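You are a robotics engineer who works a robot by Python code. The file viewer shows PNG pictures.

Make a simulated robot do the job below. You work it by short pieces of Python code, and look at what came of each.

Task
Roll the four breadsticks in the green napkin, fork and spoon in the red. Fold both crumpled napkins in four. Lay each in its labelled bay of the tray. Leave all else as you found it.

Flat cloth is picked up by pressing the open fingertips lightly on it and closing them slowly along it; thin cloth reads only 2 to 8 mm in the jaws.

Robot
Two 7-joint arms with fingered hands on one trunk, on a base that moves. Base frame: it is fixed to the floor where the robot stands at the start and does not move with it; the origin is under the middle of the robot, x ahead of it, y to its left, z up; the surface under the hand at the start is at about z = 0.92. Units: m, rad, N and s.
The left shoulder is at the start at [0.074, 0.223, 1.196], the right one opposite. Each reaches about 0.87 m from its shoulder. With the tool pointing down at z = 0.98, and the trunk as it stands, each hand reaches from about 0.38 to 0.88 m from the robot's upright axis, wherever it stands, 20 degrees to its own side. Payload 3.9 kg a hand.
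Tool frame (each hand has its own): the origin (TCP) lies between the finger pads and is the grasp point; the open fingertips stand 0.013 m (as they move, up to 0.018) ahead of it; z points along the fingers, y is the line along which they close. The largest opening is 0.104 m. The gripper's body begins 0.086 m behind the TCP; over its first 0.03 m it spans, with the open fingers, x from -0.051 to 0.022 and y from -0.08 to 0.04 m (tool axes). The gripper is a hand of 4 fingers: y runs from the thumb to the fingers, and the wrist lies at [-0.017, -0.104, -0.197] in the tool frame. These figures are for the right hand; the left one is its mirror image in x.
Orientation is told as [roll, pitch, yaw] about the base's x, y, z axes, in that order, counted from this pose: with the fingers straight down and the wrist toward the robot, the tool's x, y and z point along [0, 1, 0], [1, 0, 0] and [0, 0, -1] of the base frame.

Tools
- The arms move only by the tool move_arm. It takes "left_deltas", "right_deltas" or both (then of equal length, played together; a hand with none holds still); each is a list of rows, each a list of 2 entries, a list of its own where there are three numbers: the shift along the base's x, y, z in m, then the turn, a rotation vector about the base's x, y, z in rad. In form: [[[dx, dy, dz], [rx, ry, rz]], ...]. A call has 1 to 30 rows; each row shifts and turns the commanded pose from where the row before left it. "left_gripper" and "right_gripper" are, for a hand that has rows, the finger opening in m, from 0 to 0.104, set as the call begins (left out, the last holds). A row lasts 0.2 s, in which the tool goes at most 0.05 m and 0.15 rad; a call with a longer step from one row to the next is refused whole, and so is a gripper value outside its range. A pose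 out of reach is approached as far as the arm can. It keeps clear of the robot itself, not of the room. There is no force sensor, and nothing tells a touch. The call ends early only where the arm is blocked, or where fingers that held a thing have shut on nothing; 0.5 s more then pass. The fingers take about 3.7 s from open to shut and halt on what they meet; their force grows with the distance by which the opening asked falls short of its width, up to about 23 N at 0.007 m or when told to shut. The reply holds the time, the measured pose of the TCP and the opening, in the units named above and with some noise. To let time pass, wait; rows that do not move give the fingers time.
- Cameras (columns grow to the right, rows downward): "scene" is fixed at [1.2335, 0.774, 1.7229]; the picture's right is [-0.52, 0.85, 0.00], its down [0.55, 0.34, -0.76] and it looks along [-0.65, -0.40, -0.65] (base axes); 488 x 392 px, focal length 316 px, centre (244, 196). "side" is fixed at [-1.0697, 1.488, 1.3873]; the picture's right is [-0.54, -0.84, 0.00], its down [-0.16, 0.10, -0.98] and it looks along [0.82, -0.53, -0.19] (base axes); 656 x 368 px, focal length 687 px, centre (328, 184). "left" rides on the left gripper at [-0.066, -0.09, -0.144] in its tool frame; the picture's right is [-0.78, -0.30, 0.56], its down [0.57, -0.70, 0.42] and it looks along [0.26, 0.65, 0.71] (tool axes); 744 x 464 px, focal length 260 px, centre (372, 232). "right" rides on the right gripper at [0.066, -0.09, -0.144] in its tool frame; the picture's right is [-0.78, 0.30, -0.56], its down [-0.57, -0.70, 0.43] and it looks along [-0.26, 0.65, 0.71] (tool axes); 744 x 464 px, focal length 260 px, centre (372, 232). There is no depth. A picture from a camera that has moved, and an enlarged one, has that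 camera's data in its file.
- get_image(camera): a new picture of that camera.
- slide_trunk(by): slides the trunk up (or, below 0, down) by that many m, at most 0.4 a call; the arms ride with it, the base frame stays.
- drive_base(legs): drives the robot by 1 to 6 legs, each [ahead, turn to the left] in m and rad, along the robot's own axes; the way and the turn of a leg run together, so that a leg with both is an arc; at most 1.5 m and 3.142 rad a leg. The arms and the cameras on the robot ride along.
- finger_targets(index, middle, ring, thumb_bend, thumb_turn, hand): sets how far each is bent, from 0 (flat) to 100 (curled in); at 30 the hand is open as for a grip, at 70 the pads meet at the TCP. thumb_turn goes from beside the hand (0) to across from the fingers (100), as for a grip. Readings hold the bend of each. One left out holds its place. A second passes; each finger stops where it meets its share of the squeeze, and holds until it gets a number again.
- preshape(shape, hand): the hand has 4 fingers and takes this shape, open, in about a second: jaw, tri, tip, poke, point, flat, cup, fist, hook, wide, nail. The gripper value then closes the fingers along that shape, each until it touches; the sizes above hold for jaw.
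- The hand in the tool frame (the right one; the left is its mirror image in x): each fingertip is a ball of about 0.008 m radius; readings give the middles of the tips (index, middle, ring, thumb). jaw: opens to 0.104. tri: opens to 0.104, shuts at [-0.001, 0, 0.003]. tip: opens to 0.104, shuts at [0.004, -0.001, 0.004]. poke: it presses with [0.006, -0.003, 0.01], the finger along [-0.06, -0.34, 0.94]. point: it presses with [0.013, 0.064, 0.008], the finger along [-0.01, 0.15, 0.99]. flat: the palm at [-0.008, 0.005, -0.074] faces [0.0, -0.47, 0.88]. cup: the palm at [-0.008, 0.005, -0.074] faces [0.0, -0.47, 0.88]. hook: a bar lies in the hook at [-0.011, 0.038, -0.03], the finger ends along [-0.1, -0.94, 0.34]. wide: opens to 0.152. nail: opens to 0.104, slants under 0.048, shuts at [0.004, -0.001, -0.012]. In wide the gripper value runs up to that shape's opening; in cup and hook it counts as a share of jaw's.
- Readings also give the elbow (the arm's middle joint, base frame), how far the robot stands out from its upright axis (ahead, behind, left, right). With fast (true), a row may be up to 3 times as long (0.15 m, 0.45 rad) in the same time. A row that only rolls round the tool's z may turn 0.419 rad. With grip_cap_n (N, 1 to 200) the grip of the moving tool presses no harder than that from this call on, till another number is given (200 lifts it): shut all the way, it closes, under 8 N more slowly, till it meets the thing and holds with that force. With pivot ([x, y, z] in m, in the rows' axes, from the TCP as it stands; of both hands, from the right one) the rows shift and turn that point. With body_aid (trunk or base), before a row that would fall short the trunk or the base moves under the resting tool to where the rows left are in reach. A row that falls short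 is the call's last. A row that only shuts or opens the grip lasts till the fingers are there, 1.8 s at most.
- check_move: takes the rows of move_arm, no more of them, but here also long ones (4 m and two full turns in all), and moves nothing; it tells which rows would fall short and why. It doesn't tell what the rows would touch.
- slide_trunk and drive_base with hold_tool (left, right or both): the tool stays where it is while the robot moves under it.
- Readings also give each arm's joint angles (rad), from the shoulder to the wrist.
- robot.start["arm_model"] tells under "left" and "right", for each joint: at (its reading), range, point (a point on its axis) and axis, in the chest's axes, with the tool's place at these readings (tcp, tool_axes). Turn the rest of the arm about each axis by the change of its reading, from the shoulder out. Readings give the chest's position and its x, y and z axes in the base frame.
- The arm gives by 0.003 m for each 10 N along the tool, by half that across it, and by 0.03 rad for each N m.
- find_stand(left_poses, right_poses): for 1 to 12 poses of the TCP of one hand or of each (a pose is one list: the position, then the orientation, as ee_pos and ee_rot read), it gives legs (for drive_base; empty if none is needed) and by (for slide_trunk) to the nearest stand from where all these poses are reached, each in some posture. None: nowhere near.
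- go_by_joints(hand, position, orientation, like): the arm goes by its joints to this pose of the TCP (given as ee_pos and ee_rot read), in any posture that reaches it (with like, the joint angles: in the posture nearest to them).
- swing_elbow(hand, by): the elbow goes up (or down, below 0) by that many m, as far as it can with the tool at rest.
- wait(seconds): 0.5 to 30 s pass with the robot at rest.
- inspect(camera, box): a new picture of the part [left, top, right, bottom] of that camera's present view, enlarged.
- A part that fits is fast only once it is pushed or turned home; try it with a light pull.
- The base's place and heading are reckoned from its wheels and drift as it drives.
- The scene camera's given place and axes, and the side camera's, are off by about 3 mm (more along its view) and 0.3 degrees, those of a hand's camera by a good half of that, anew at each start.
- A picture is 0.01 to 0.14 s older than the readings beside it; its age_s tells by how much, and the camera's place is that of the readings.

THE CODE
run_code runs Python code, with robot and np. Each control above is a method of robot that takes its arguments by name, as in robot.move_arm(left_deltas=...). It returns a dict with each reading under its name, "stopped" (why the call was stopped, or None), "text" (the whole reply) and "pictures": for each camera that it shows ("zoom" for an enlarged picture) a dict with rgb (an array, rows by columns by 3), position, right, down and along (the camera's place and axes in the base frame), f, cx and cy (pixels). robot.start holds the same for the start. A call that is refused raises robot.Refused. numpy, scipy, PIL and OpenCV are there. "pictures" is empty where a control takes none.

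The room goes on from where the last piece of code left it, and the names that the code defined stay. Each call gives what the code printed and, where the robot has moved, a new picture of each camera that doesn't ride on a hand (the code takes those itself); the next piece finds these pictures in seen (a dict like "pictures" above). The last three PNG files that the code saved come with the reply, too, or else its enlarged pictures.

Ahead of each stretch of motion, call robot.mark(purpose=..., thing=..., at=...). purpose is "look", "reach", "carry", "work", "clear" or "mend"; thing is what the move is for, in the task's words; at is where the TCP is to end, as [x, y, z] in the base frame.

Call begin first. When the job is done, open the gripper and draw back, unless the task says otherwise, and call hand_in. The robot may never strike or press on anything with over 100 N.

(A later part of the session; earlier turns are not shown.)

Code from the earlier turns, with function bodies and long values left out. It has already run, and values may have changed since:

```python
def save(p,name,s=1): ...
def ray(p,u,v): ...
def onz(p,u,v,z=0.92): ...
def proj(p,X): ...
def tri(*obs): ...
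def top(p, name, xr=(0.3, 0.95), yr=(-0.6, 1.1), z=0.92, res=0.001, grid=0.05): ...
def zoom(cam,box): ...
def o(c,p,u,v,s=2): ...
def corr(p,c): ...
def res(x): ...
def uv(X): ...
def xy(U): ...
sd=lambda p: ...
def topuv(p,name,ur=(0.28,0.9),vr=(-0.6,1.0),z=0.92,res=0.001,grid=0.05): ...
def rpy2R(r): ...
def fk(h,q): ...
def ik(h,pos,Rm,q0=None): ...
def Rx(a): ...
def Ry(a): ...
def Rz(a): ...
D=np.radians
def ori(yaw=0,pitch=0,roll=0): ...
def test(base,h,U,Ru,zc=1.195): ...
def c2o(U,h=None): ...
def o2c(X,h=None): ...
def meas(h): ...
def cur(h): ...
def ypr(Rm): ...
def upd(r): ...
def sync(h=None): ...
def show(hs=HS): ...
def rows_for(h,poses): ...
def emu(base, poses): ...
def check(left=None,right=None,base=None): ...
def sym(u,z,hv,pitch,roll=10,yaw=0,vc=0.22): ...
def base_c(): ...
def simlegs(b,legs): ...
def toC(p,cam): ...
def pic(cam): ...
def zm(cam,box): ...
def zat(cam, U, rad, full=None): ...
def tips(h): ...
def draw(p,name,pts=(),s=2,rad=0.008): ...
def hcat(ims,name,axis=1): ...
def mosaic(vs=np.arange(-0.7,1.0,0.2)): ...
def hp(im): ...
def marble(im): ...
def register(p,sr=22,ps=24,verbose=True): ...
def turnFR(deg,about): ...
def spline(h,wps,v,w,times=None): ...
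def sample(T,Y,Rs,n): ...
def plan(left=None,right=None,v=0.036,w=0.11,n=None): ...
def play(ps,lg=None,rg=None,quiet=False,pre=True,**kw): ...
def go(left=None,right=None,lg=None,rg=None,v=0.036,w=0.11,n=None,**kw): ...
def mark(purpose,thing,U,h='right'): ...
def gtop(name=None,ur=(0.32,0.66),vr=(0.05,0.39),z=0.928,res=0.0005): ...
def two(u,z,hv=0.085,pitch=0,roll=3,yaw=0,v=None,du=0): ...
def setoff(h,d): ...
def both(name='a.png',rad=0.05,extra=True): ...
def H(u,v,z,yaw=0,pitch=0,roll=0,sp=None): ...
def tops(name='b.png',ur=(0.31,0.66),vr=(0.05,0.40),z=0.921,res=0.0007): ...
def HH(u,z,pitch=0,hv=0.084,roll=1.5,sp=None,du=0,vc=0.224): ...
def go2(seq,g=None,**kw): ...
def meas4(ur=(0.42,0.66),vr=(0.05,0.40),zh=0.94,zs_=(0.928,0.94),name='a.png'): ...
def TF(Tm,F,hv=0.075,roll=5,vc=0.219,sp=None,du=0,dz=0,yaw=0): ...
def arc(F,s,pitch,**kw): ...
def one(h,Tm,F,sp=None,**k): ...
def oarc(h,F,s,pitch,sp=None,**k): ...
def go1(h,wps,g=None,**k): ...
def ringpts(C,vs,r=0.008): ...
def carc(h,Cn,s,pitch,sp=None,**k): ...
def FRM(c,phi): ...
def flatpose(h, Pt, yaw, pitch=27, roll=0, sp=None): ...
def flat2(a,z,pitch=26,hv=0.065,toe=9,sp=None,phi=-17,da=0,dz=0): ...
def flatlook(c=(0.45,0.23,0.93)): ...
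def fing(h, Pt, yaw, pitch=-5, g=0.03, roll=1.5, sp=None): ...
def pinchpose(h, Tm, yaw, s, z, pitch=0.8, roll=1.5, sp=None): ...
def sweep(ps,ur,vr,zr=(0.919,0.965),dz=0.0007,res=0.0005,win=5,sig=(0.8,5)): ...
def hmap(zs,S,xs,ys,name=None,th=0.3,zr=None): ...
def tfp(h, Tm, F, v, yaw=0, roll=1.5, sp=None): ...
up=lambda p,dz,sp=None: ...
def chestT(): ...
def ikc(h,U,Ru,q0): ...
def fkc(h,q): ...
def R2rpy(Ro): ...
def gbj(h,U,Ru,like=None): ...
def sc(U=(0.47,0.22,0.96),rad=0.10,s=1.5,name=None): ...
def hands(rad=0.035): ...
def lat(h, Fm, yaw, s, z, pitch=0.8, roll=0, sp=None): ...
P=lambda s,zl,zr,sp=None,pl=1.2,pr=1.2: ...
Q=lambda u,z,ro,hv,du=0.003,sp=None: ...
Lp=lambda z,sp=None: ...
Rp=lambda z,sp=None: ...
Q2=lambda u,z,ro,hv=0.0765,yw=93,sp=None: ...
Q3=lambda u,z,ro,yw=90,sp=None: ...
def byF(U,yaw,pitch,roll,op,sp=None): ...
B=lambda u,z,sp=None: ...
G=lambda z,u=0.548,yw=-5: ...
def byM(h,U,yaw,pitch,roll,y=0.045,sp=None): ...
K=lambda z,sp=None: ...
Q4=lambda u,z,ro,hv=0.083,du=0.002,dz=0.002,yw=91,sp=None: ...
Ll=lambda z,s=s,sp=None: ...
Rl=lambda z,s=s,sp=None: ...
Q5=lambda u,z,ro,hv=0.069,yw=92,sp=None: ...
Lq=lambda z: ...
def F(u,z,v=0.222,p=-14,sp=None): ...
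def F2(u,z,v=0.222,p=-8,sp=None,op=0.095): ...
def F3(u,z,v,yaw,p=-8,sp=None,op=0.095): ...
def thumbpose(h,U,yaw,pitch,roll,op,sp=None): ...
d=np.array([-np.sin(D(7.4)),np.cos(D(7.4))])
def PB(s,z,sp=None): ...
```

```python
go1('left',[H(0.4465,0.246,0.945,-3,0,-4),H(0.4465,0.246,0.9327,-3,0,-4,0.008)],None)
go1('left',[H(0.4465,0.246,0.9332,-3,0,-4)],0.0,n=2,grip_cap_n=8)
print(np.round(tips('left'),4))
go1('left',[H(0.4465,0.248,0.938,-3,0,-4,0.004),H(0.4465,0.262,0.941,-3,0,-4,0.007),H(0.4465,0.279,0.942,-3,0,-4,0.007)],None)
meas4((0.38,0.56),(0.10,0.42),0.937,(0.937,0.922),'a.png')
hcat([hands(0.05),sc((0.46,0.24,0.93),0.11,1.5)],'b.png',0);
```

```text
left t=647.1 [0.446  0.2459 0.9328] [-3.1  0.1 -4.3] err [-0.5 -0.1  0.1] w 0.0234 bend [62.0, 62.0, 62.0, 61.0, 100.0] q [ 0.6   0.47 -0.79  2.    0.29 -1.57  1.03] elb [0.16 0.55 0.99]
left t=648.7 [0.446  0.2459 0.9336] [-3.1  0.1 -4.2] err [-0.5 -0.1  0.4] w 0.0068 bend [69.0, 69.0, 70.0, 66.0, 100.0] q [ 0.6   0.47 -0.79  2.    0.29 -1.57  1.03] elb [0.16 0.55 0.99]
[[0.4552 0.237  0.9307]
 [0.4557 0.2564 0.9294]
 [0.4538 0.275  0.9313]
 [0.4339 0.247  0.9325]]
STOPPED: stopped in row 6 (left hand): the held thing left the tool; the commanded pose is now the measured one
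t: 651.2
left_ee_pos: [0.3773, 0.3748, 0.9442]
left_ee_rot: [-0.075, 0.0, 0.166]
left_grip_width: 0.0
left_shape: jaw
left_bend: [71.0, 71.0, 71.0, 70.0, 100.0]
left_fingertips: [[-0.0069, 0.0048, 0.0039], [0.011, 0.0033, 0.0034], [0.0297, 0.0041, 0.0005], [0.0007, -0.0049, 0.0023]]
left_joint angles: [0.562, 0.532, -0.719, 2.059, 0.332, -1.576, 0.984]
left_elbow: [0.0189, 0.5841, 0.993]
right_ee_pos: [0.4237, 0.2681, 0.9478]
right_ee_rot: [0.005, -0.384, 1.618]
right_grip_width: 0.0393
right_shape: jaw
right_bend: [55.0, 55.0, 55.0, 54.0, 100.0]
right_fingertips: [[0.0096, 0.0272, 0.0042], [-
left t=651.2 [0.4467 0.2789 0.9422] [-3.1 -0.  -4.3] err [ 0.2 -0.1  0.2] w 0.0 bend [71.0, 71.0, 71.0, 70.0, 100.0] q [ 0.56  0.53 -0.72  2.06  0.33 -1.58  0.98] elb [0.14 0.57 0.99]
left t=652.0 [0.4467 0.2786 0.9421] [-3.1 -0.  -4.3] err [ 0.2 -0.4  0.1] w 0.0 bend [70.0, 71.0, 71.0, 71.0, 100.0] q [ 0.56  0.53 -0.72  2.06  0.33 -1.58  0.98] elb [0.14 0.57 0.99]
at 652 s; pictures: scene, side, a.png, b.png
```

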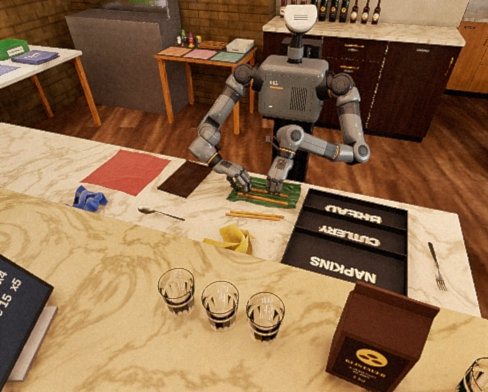

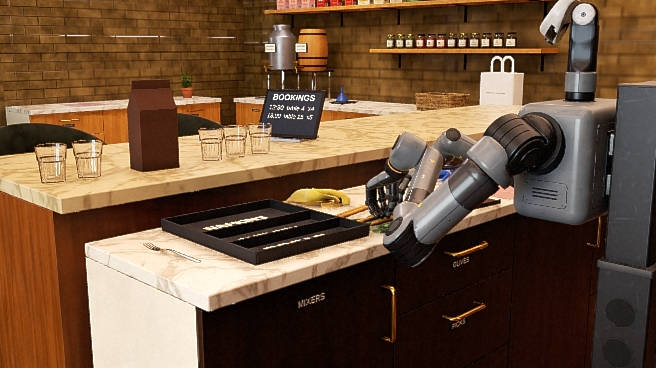

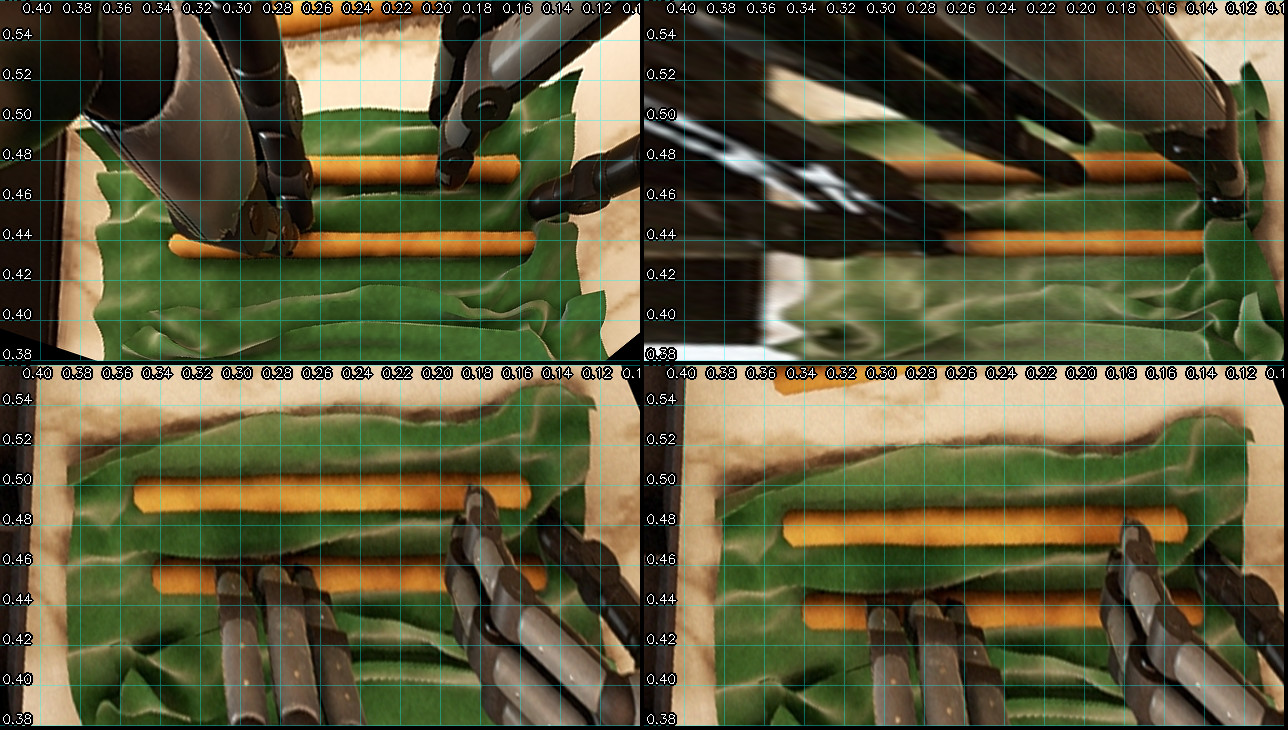

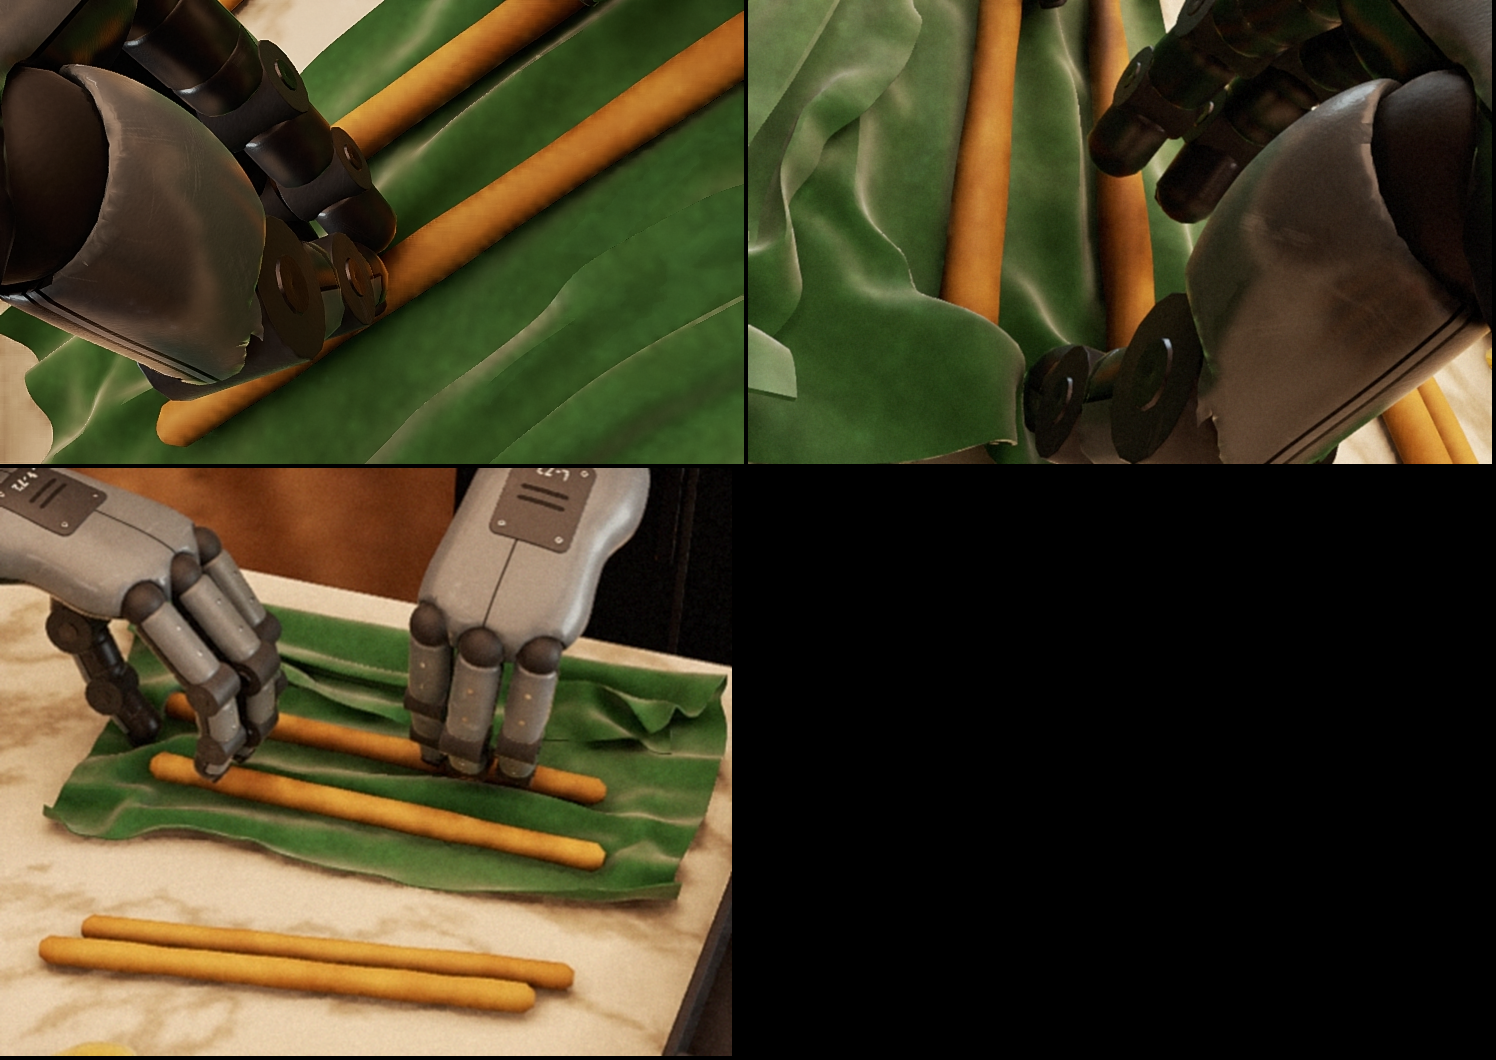

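```python
go(left=[H(0.445,0.268,0.946,-3,1,-4),H(0.4445,0.255,0.946,-3,2,-4)],lg=0.023,n=4)
go1('left',[H(0.4445,0.254,0.9318,-3,2,-4,0.007)],None)
go1('left',[H(0.4445,0.254,0.9320,-3,2,-4)],0.0,n=2,grip_cap_n=8)
print(np.round(tips('left'),4))
go1('left',[H(0.4445,0.256,0.9345,-3,2,-4,0.004),H(0.4445,0.272,0.9355,-3,2,-4,0.006)],None)
meas4((0.38,0.56),(0.10,0.42),0.929,(0.929,0.922),'a.png')
hcat([hands(0.05),sc((0.46,0.24,0.93),0.11,1.5)],'b.png',0);
```

```text
left t=653.3 [0.4446 0.254  0.946 ] [-3.1  2.1 -3.9] err [ 0.1 -1.  -0. ] w 0.0222 bend [61.0, 61.0, 61.0, 61.0, 100.0] q [ 0.59  0.49 -0.77  2.05  0.27 -1.58  1.02] elb [0.15 0.55 0.99]
left t=654.4 [0.4445 0.254  0.9317] [-3.1  2.  -4. ] err [-0.  -0.  -0.1] w 0.0222 bend [61.0, 61.0, 61.0, 61.0, 100.0] q [ 0.57  0.49 -0.79  2.03  0.25 -1.55  1.03] elb [0.15 0.55 0.99]
left t=656.1 [0.4444 0.2533 0.9331] [-3.3  2.1 -4. ] err [-0.1 -0.7  1.1] w 0.0053 bend [70.0, 70.0, 71.0, 65.0, 100.0] q [ 0.57  0.49 -0.79  2.03  0.25 -1.55  1.03] elb [0.15 0.55 0.99]
[[0.4529 0.2459 0.9313]
 [0.4518 0.2629 0.9294]
 [0.4484 0.283  0.9314]
 [0.4313 0.2542 0.9299]]
left t=657.4 [0.4445 0.2718 0.9349] [-3.3  2.  -4. ] err [-0.  -0.2 -0.6] w 0.0042 bend [70.0, 70.0, 71.0, 66.0, 100.0] q [ 0.54  0.53 -0.75  2.06  0.27 -1.55  1.  ] elb [0.14 0.57 0.99]
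at 657 s; pictures: scene, side, a.png, b.png
```

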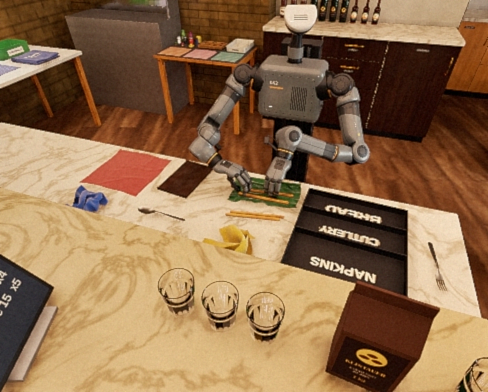

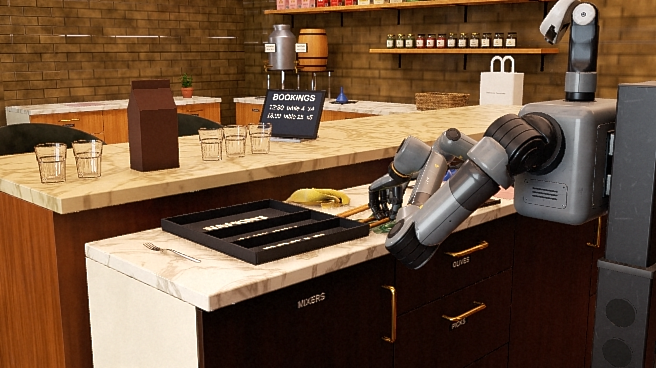

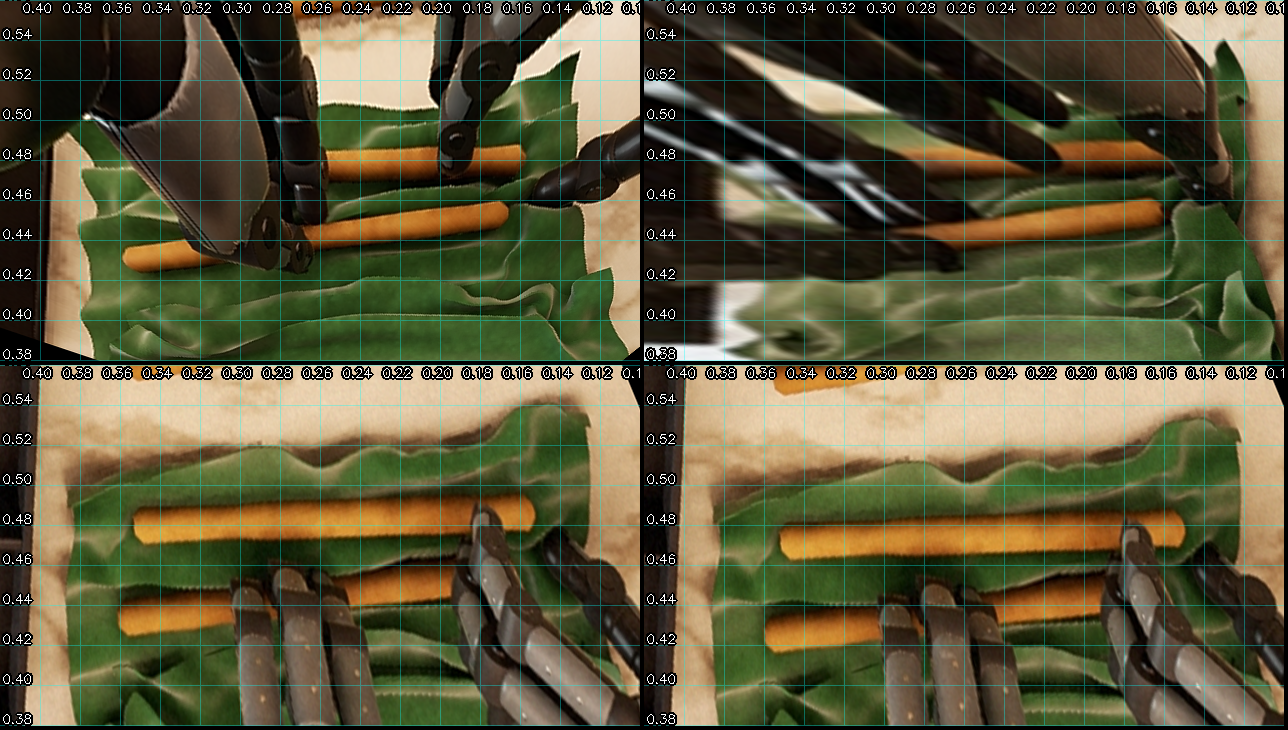

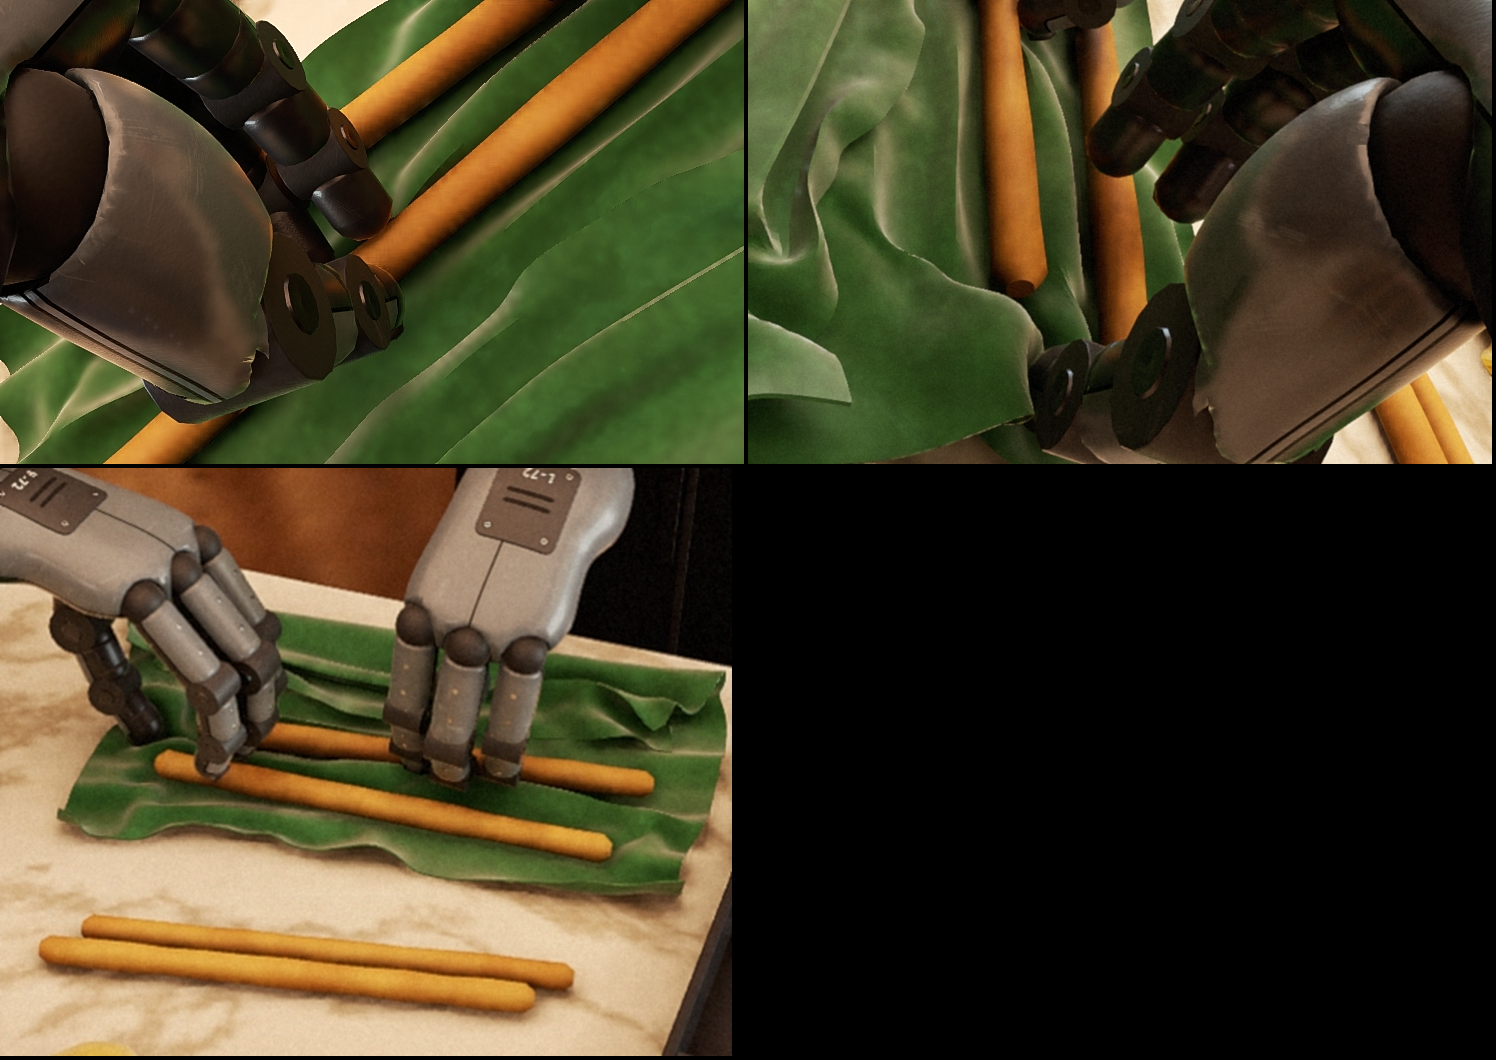

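```python
go1('left',[H(0.4455,0.263,0.9345,-8.5,2,-4,0.006)],None,n=3)
go(left=[H(0.4465,0.263,0.9345,-8.5,2,-4)],lg=0.022,n=2,grip_cap_n=20)
mark('mend','green napkin',(0.46,0.25,0.94),'left')
go(left=[H(0.447,0.263,0.955,-6,0,-4),F3(0.485,0.962,0.255,0,-9,op=0.07),F3(0.497,0.955,0.255,0,-9,op=0.07)],right=[thumbpose('right',(0.466,0.135,0.955),80,20,0,0.04),H(0.44,0.10,0.985,75,10,0),H(0.41,0.075,0.985,70,5,0)],lg=0.07,n=9)
meas4((0.32,0.62),(0.08,0.42),0.926,(0.926,0.922),'a.png')
hcat([draw(zat('right',(0.39,0.2,0.925),0.07),None,[],1.2),sc((0.44,0.24,0.93),0.12,1.5)],'b.png');
```

```text
left t=658.3 [0.4456 0.2632 0.9352] [-8.5  1.9 -4. ] err [0.1 0.2 0.7] w 0.0042 bend [70.0, 70.0, 72.0, 66.0, 100.0] q [ 0.56  0.53 -0.75  2.05  0.32 -1.5   0.93] elb [0.14 0.57 0.99]
left t=659.5 [0.446  0.2627 0.9343] [-8.5  1.9 -4.1] err [-0.5 -0.3 -0.2] w 0.0219 bend [62.0, 61.0, 62.0, 62.0, 100.0] q [ 0.56  0.53 -0.75  2.05  0.32 -1.5   0.93] elb [0.14 0.57 0.99]
left t=662.2 [0.455  0.2548 0.9654] [-0. -9. -4.] err [-0.1 -0.5  0. ] w 0.0712 bend [43.0, 43.0, 43.0, 42.0, 99.0] q [ 0.72  0.41 -0.68  1.91  0.47 -1.76  1.01] elb [0.19 0.53 1.01]
right t=662.2 [0.4101 0.0748 0.984 ] [70.   5.2 -0. ] err [ 0.1 -0.2 -1. ] w 0.039 bend [55.0, 55.0, 55.0, 55.0, 100.0] q [ 0.41  0.79 -0.19  2.11  1.36 -1.46 -0.4 ] elb [ 0.1  -0.18  1.02]
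at 662 s; pictures: scene, side, a.png, b.png
```

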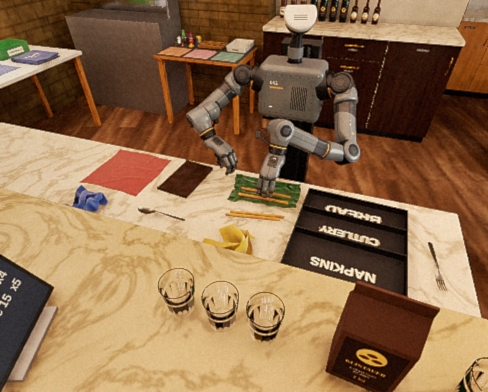

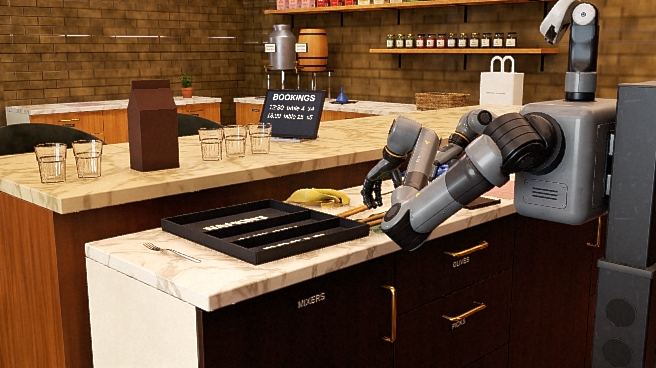

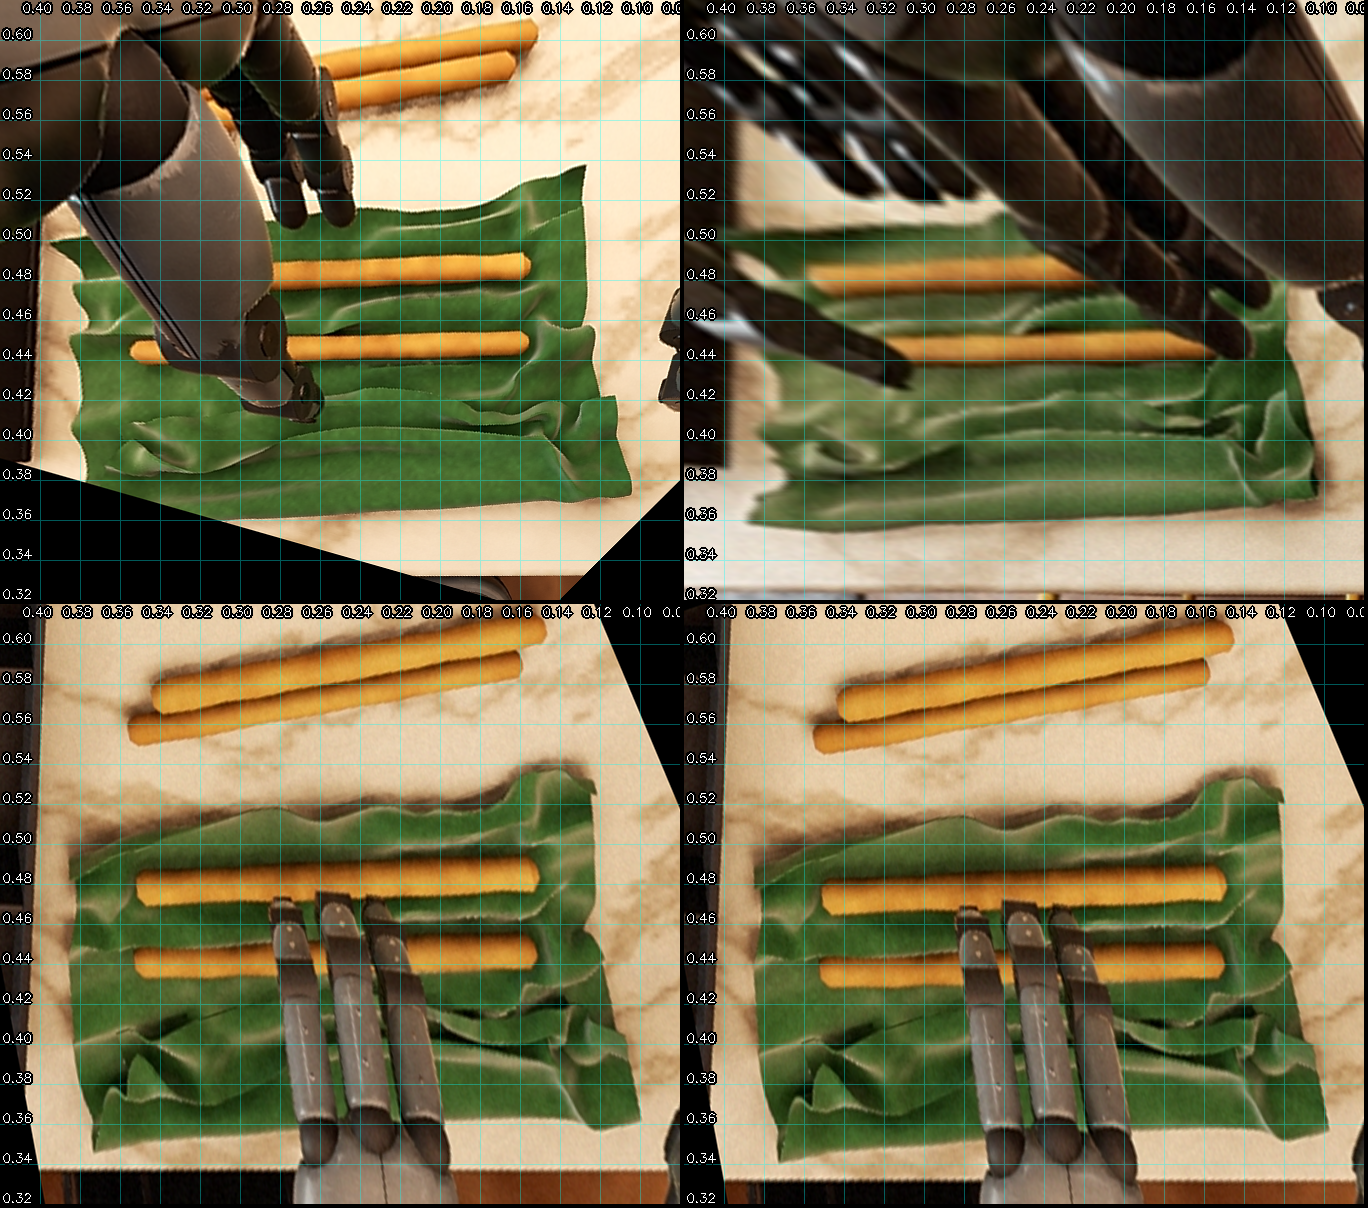

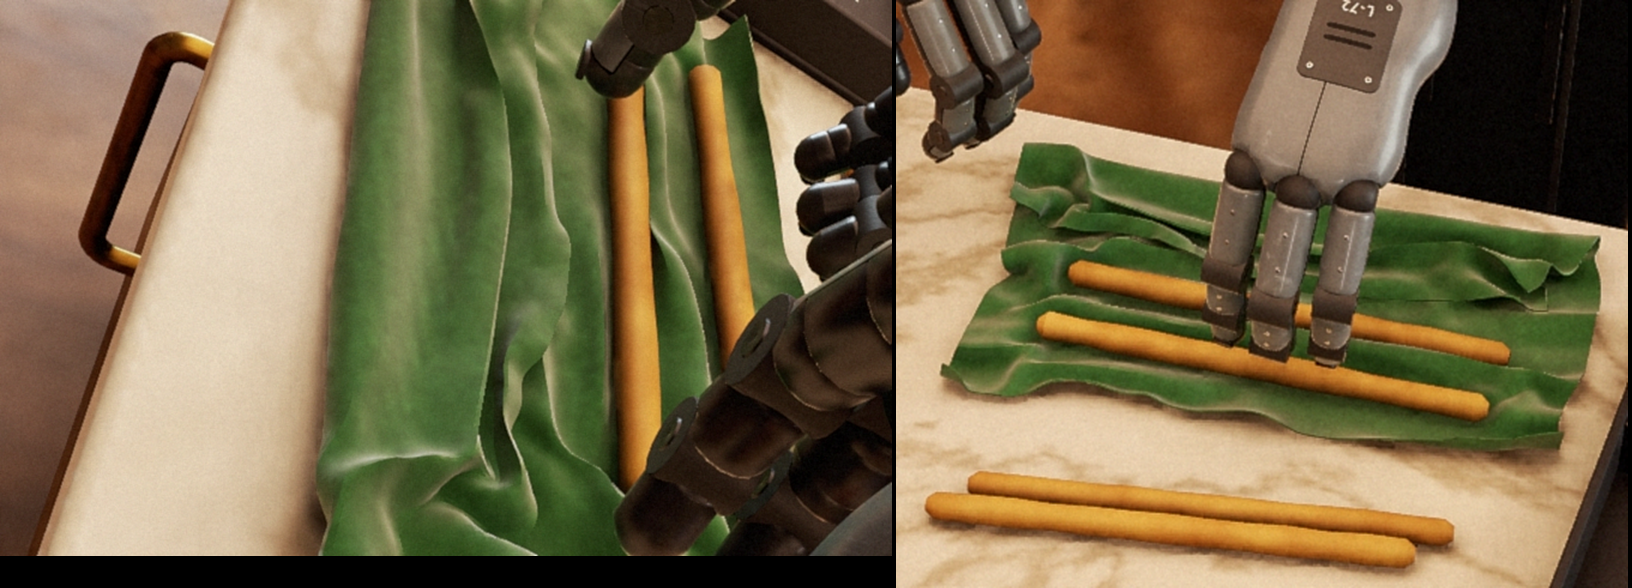

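```python
go1('left',[F3(0.502,0.94,0.255,0,-9,0.012,0.07),F3(0.503,0.9272,0.255,0,-9,0.007,0.07)],None)
print(np.round(tips('left'),4))
go1('left',[F3(0.526,0.9272,0.255,0,-9,0.008,0.07)],None)
mark('mend','breadstick',(0.55,0.245,0.94),'left')
go1('left',[F3(0.529,0.945,0.255,2,-9,0.012,0.07),F3(0.56,0.953,0.252,7,-9,None,0.07),F3(0.580,0.944,0.25,9.5,-8,0.012,0.07),F3(0.5815,0.938,0.25,9.5,-8,0.004,0.07)],None)
print(np.round(tips('left'),4))
meas4((0.42,0.66),(0.08,0.42),0.926,(0.926,0.922),'a.png')
hcat([draw(zat('left',tips('left')[1],0.04),None,[],1),draw(zat('right',tips('left')[1],0.04),None,[],1)],'b.png');
```

```text
left t=663.5 [0.4607 0.2555 0.9384] [-0.  -8.9 -4. ] err [-0.4  0.3  0.8] w 0.0712 bend [43.0, 43.0, 43.0, 42.0, 99.0] q [ 0.69  0.43 -0.72  1.88  0.45 -1.69  1.02] elb [0.18 0.53 1.01]
[[0.5022 0.244  0.929 ]
 [0.5019 0.2665 0.9273]
 [0.5015 0.2881 0.9294]
 [0.4174 0.2559 0.9423]]
left t=664.6 [0.4833 0.255  0.9384] [ 0.1 -8.9 -4.1] err [-0.8 -0.3  0.8] w 0.0709 bend [43.0, 44.0, 43.0, 42.0, 99.0] q [ 0.74  0.41 -0.71  1.79  0.47 -1.65  0.99] elb [0.19 0.52 1.01]
left t=666.1 [0.5395 0.2436 0.9502] [ 9.5 -7.7 -3.8] err [-0.5  0.3  2.6] w 0.0709 bend [43.0, 44.0, 43.0, 42.0, 99.0] q [ 0.89  0.32 -0.71  1.52  0.42 -1.62  1.08] elb [0.22 0.49 1.04]
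[[0.5825 0.2391 0.9416]
 [0.5794 0.2607 0.9406]
 [0.5746 0.2825 0.9422]
 [0.4967 0.2368 0.9532]]
at 666 s; pictures: scene, side, a.png, b.png
```

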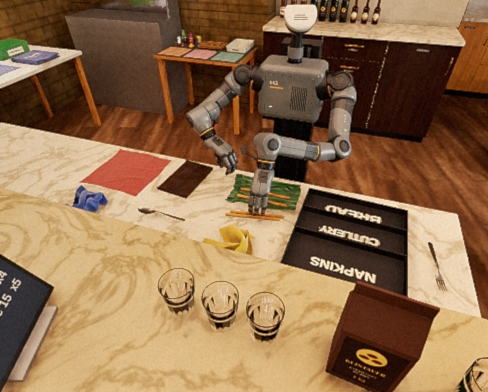

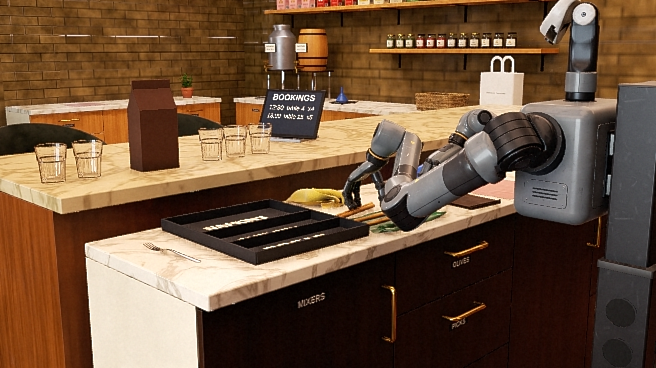

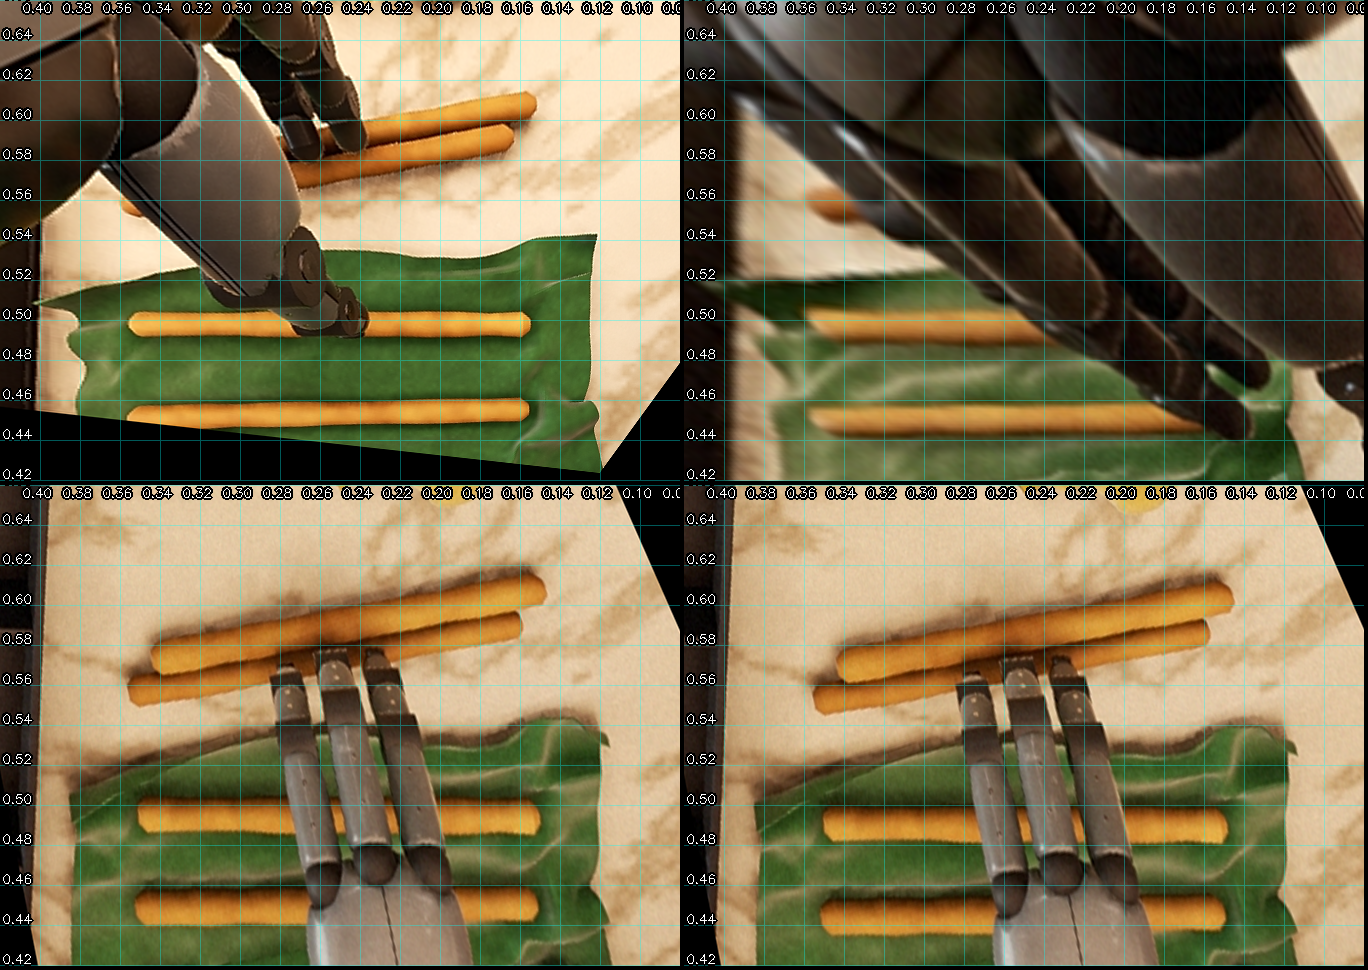

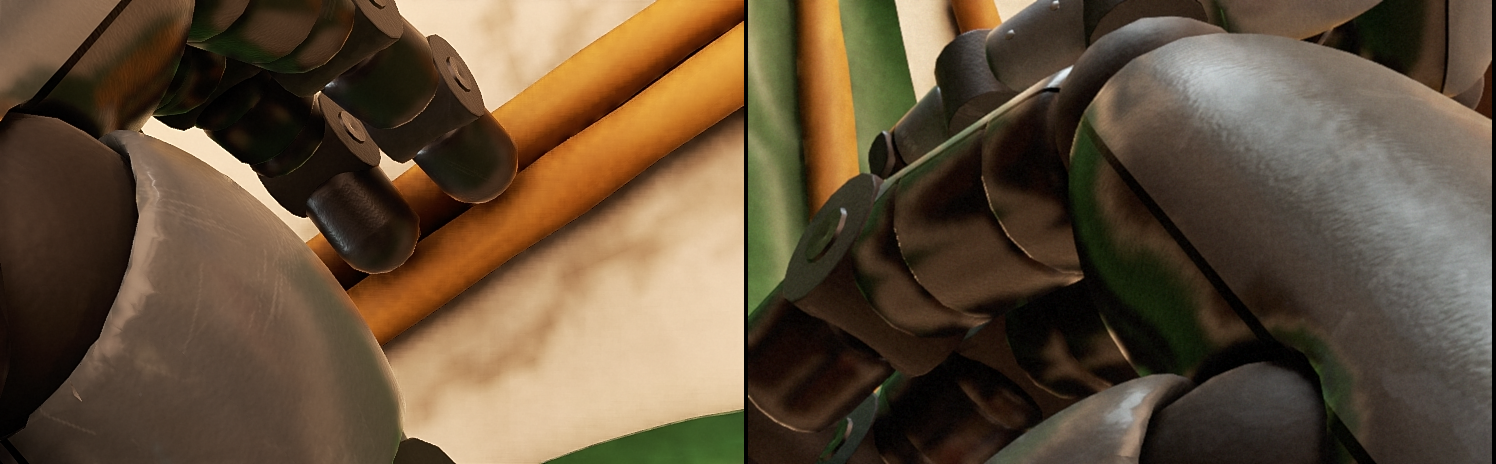

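```python
go1('left',[F3(0.585,0.9400,0.2506,9.5,-8,0.004,0.07),F3(0.597,0.9408,0.2526,9.5,-8,0.007,0.07),F3(0.612,0.9390,0.255,9.5,-8,0.007,0.07)],None)
print(np.round(tips('left'),4))
meas4((0.50,0.68),(0.08,0.42),0.926,(0.926,0.922),'a.png')
```

```text
left t=667.5 [0.5694 0.2479 0.9511] [ 9.5 -7.7 -3.9] err [-1.1 -0.4  2.5] w 0.0703 bend [43.0, 45.0, 43.0, 42.0, 99.0] q [ 0.95  0.3  -0.7   1.38  0.45 -1.56  1.04] elb [0.23 0.48 1.06]
[[0.6124 0.2434 0.9425]
 [0.6067 0.2651 0.9411]
 [0.6045 0.2868 0.943 ]
 [0.5265 0.2411 0.9541]]
at 668 s; pictures: scene, side, a.png
```

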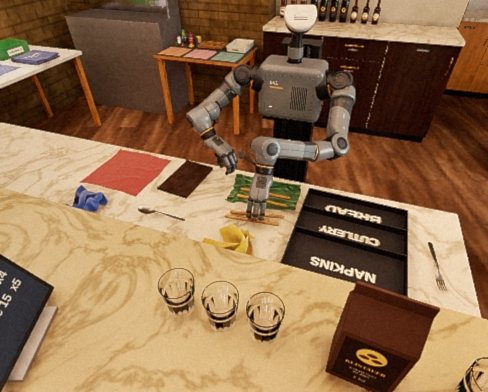

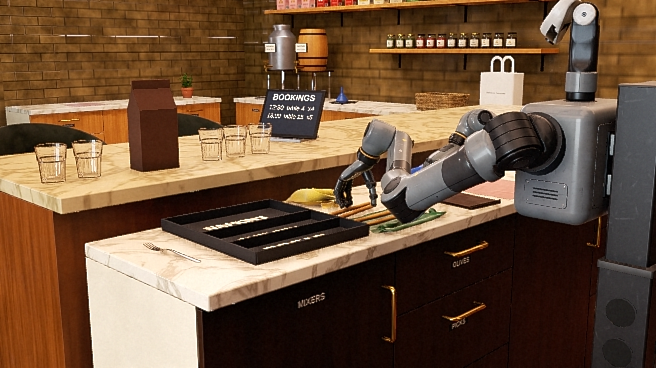

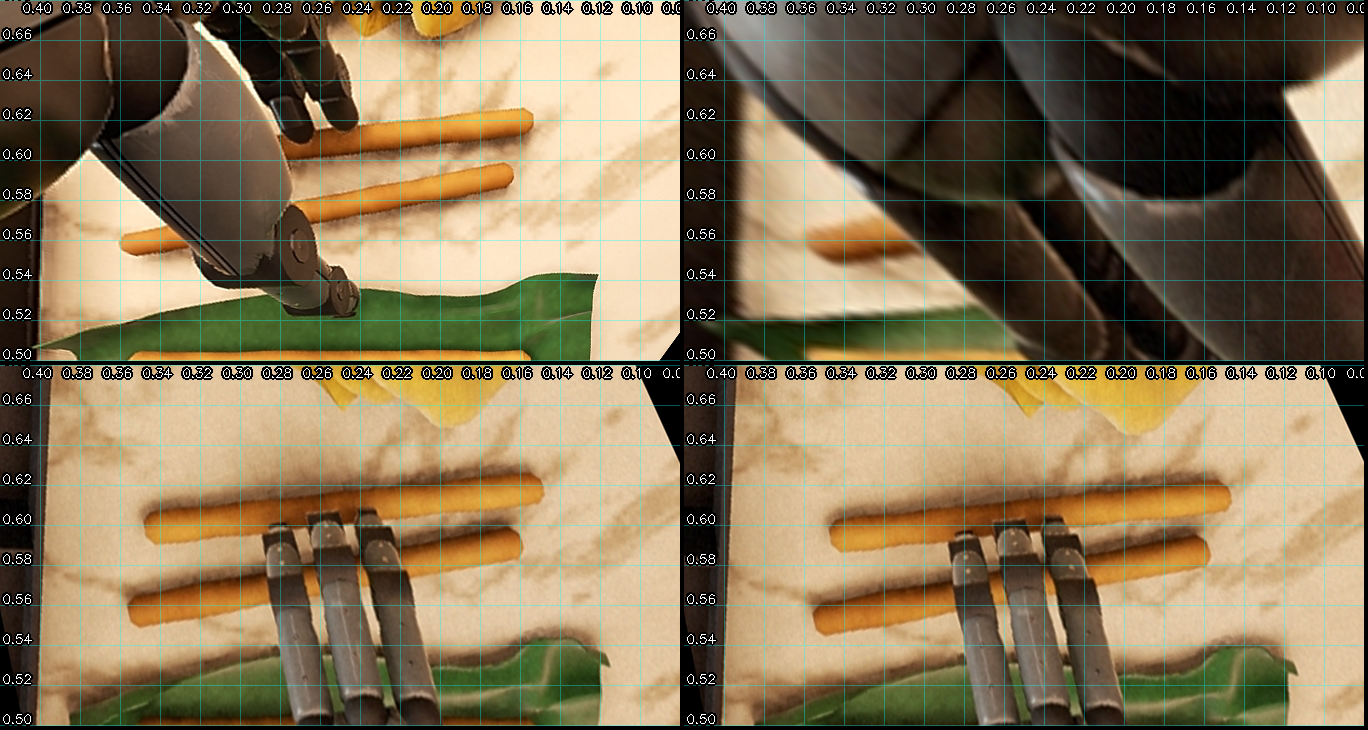

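```python
mark('mend','breadstick',(0.609,0.248,0.934),'left')
go(left=[F3(0.612,0.95,0.255,8,-7,0.008,0.07),H(0.595,0.249,0.958,4,-2,-4),H(0.6095,0.248,0.953,1,1.5,-4)],lg=0.022,n=9)
go1('left',[H(0.6095,0.248,0.940,1,1.5,-4,0.012),H(0.6095,0.248,0.9330,1,1.5,-4,0.005)],None)
print(np.round(tips('left'),4))
hcat([draw(zat('left',meas('left')[0],0.04),None,[],1),sc((0.60,0.25,0.93),0.08,1.2)],'b.png');
```

```text
left t=669.8 [0.609  0.2483 0.9529] [ 1.3  1.5 -3.8] err [-0.5  0.3 -0.1] w 0.0228 bend [62.0, 62.0, 61.0, 61.0, 100.0] q [ 0.96  0.33 -0.74  1.33  0.4  -1.33  0.92] elb [0.23 0.48 1.06]
left t=670.6 [0.6091 0.2486 0.9334] [ 1.3  1.5 -3.8] err [-0.4  0.6  0.4] w 0.023 bend [62.0, 62.0, 61.0, 61.0, 100.0] q [ 0.94  0.33 -0.77  1.31  0.4  -1.29  0.94] elb [0.23 0.49 1.05]
[[0.6286 0.2409 0.9303]
 [0.6275 0.2594 0.929 ]
 [0.6285 0.2799 0.9303]
 [0.5893 0.2474 0.9301]]
at 671 s; pictures: scene, side, b.png
```

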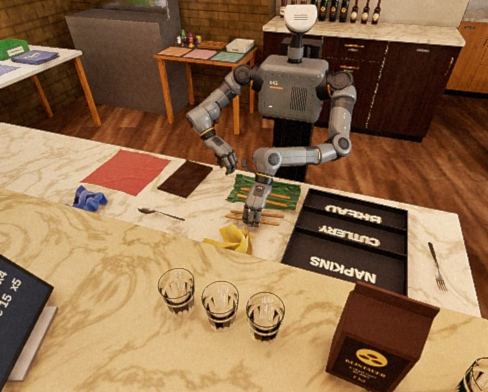

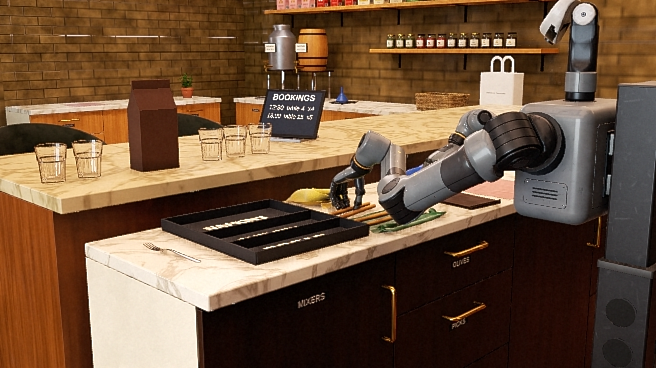

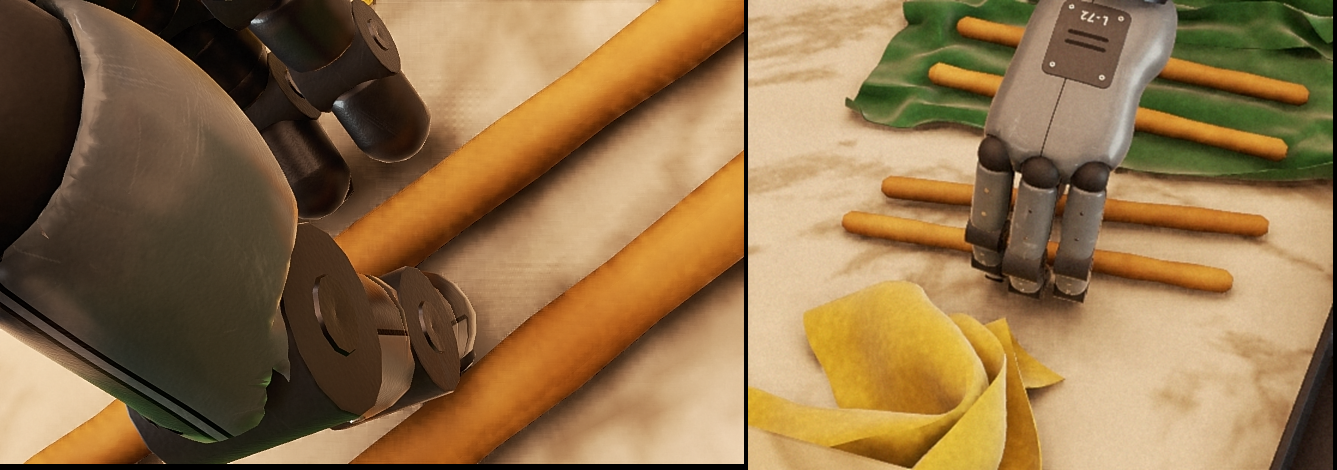

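```python
go1('left',[H(0.6095,0.248,0.9318,1,1.5,-4)],0.0,n=2,grip_cap_n=8)
print(np.round(tips('left'),4))
mark('mend','breadstick',(0.466,0.251,0.947),'left')
go1('left',[H(0.609,0.248,0.940,1,1.5,-4,0.005),H(0.60,0.248,0.955,0,1.5,-4,0.012),H(0.53,0.25,0.962,-4,1.5,-4,0.025),H(0.47,0.251,0.956,-7,1.5,-4,0.02)],None)
meas4((0.40,0.62),(0.08,0.42),0.952,(0.952,0.928),'a.png')
```

```text
left t=672.1 [0.6084 0.248  0.9334] [ 1.2  1.6 -3.8] err [-1.1 -0.   1.6] w 0.008 bend [67.0, 68.0, 70.0, 67.0, 100.0] q [ 0.94  0.33 -0.77  1.31  0.4  -1.29  0.94] elb [0.23 0.49 1.05]
[[0.6209 0.2399 0.9301]
 [0.619  0.2596 0.9294]
 [0.6154 0.2777 0.9311]
 [0.5951 0.2474 0.9301]]
left t=674.4 [0.469  0.2516 0.956 ] [-6.9  1.4 -3.9] err [-1.   0.6 -0. ] w 0.0082 bend [67.0, 68.0, 70.0, 66.0, 100.0] q [ 0.66  0.49 -0.74  1.97  0.36 -1.54  0.95] elb [0.17 0.55 1.01]
at 674 s; pictures: scene, side, a.png
```

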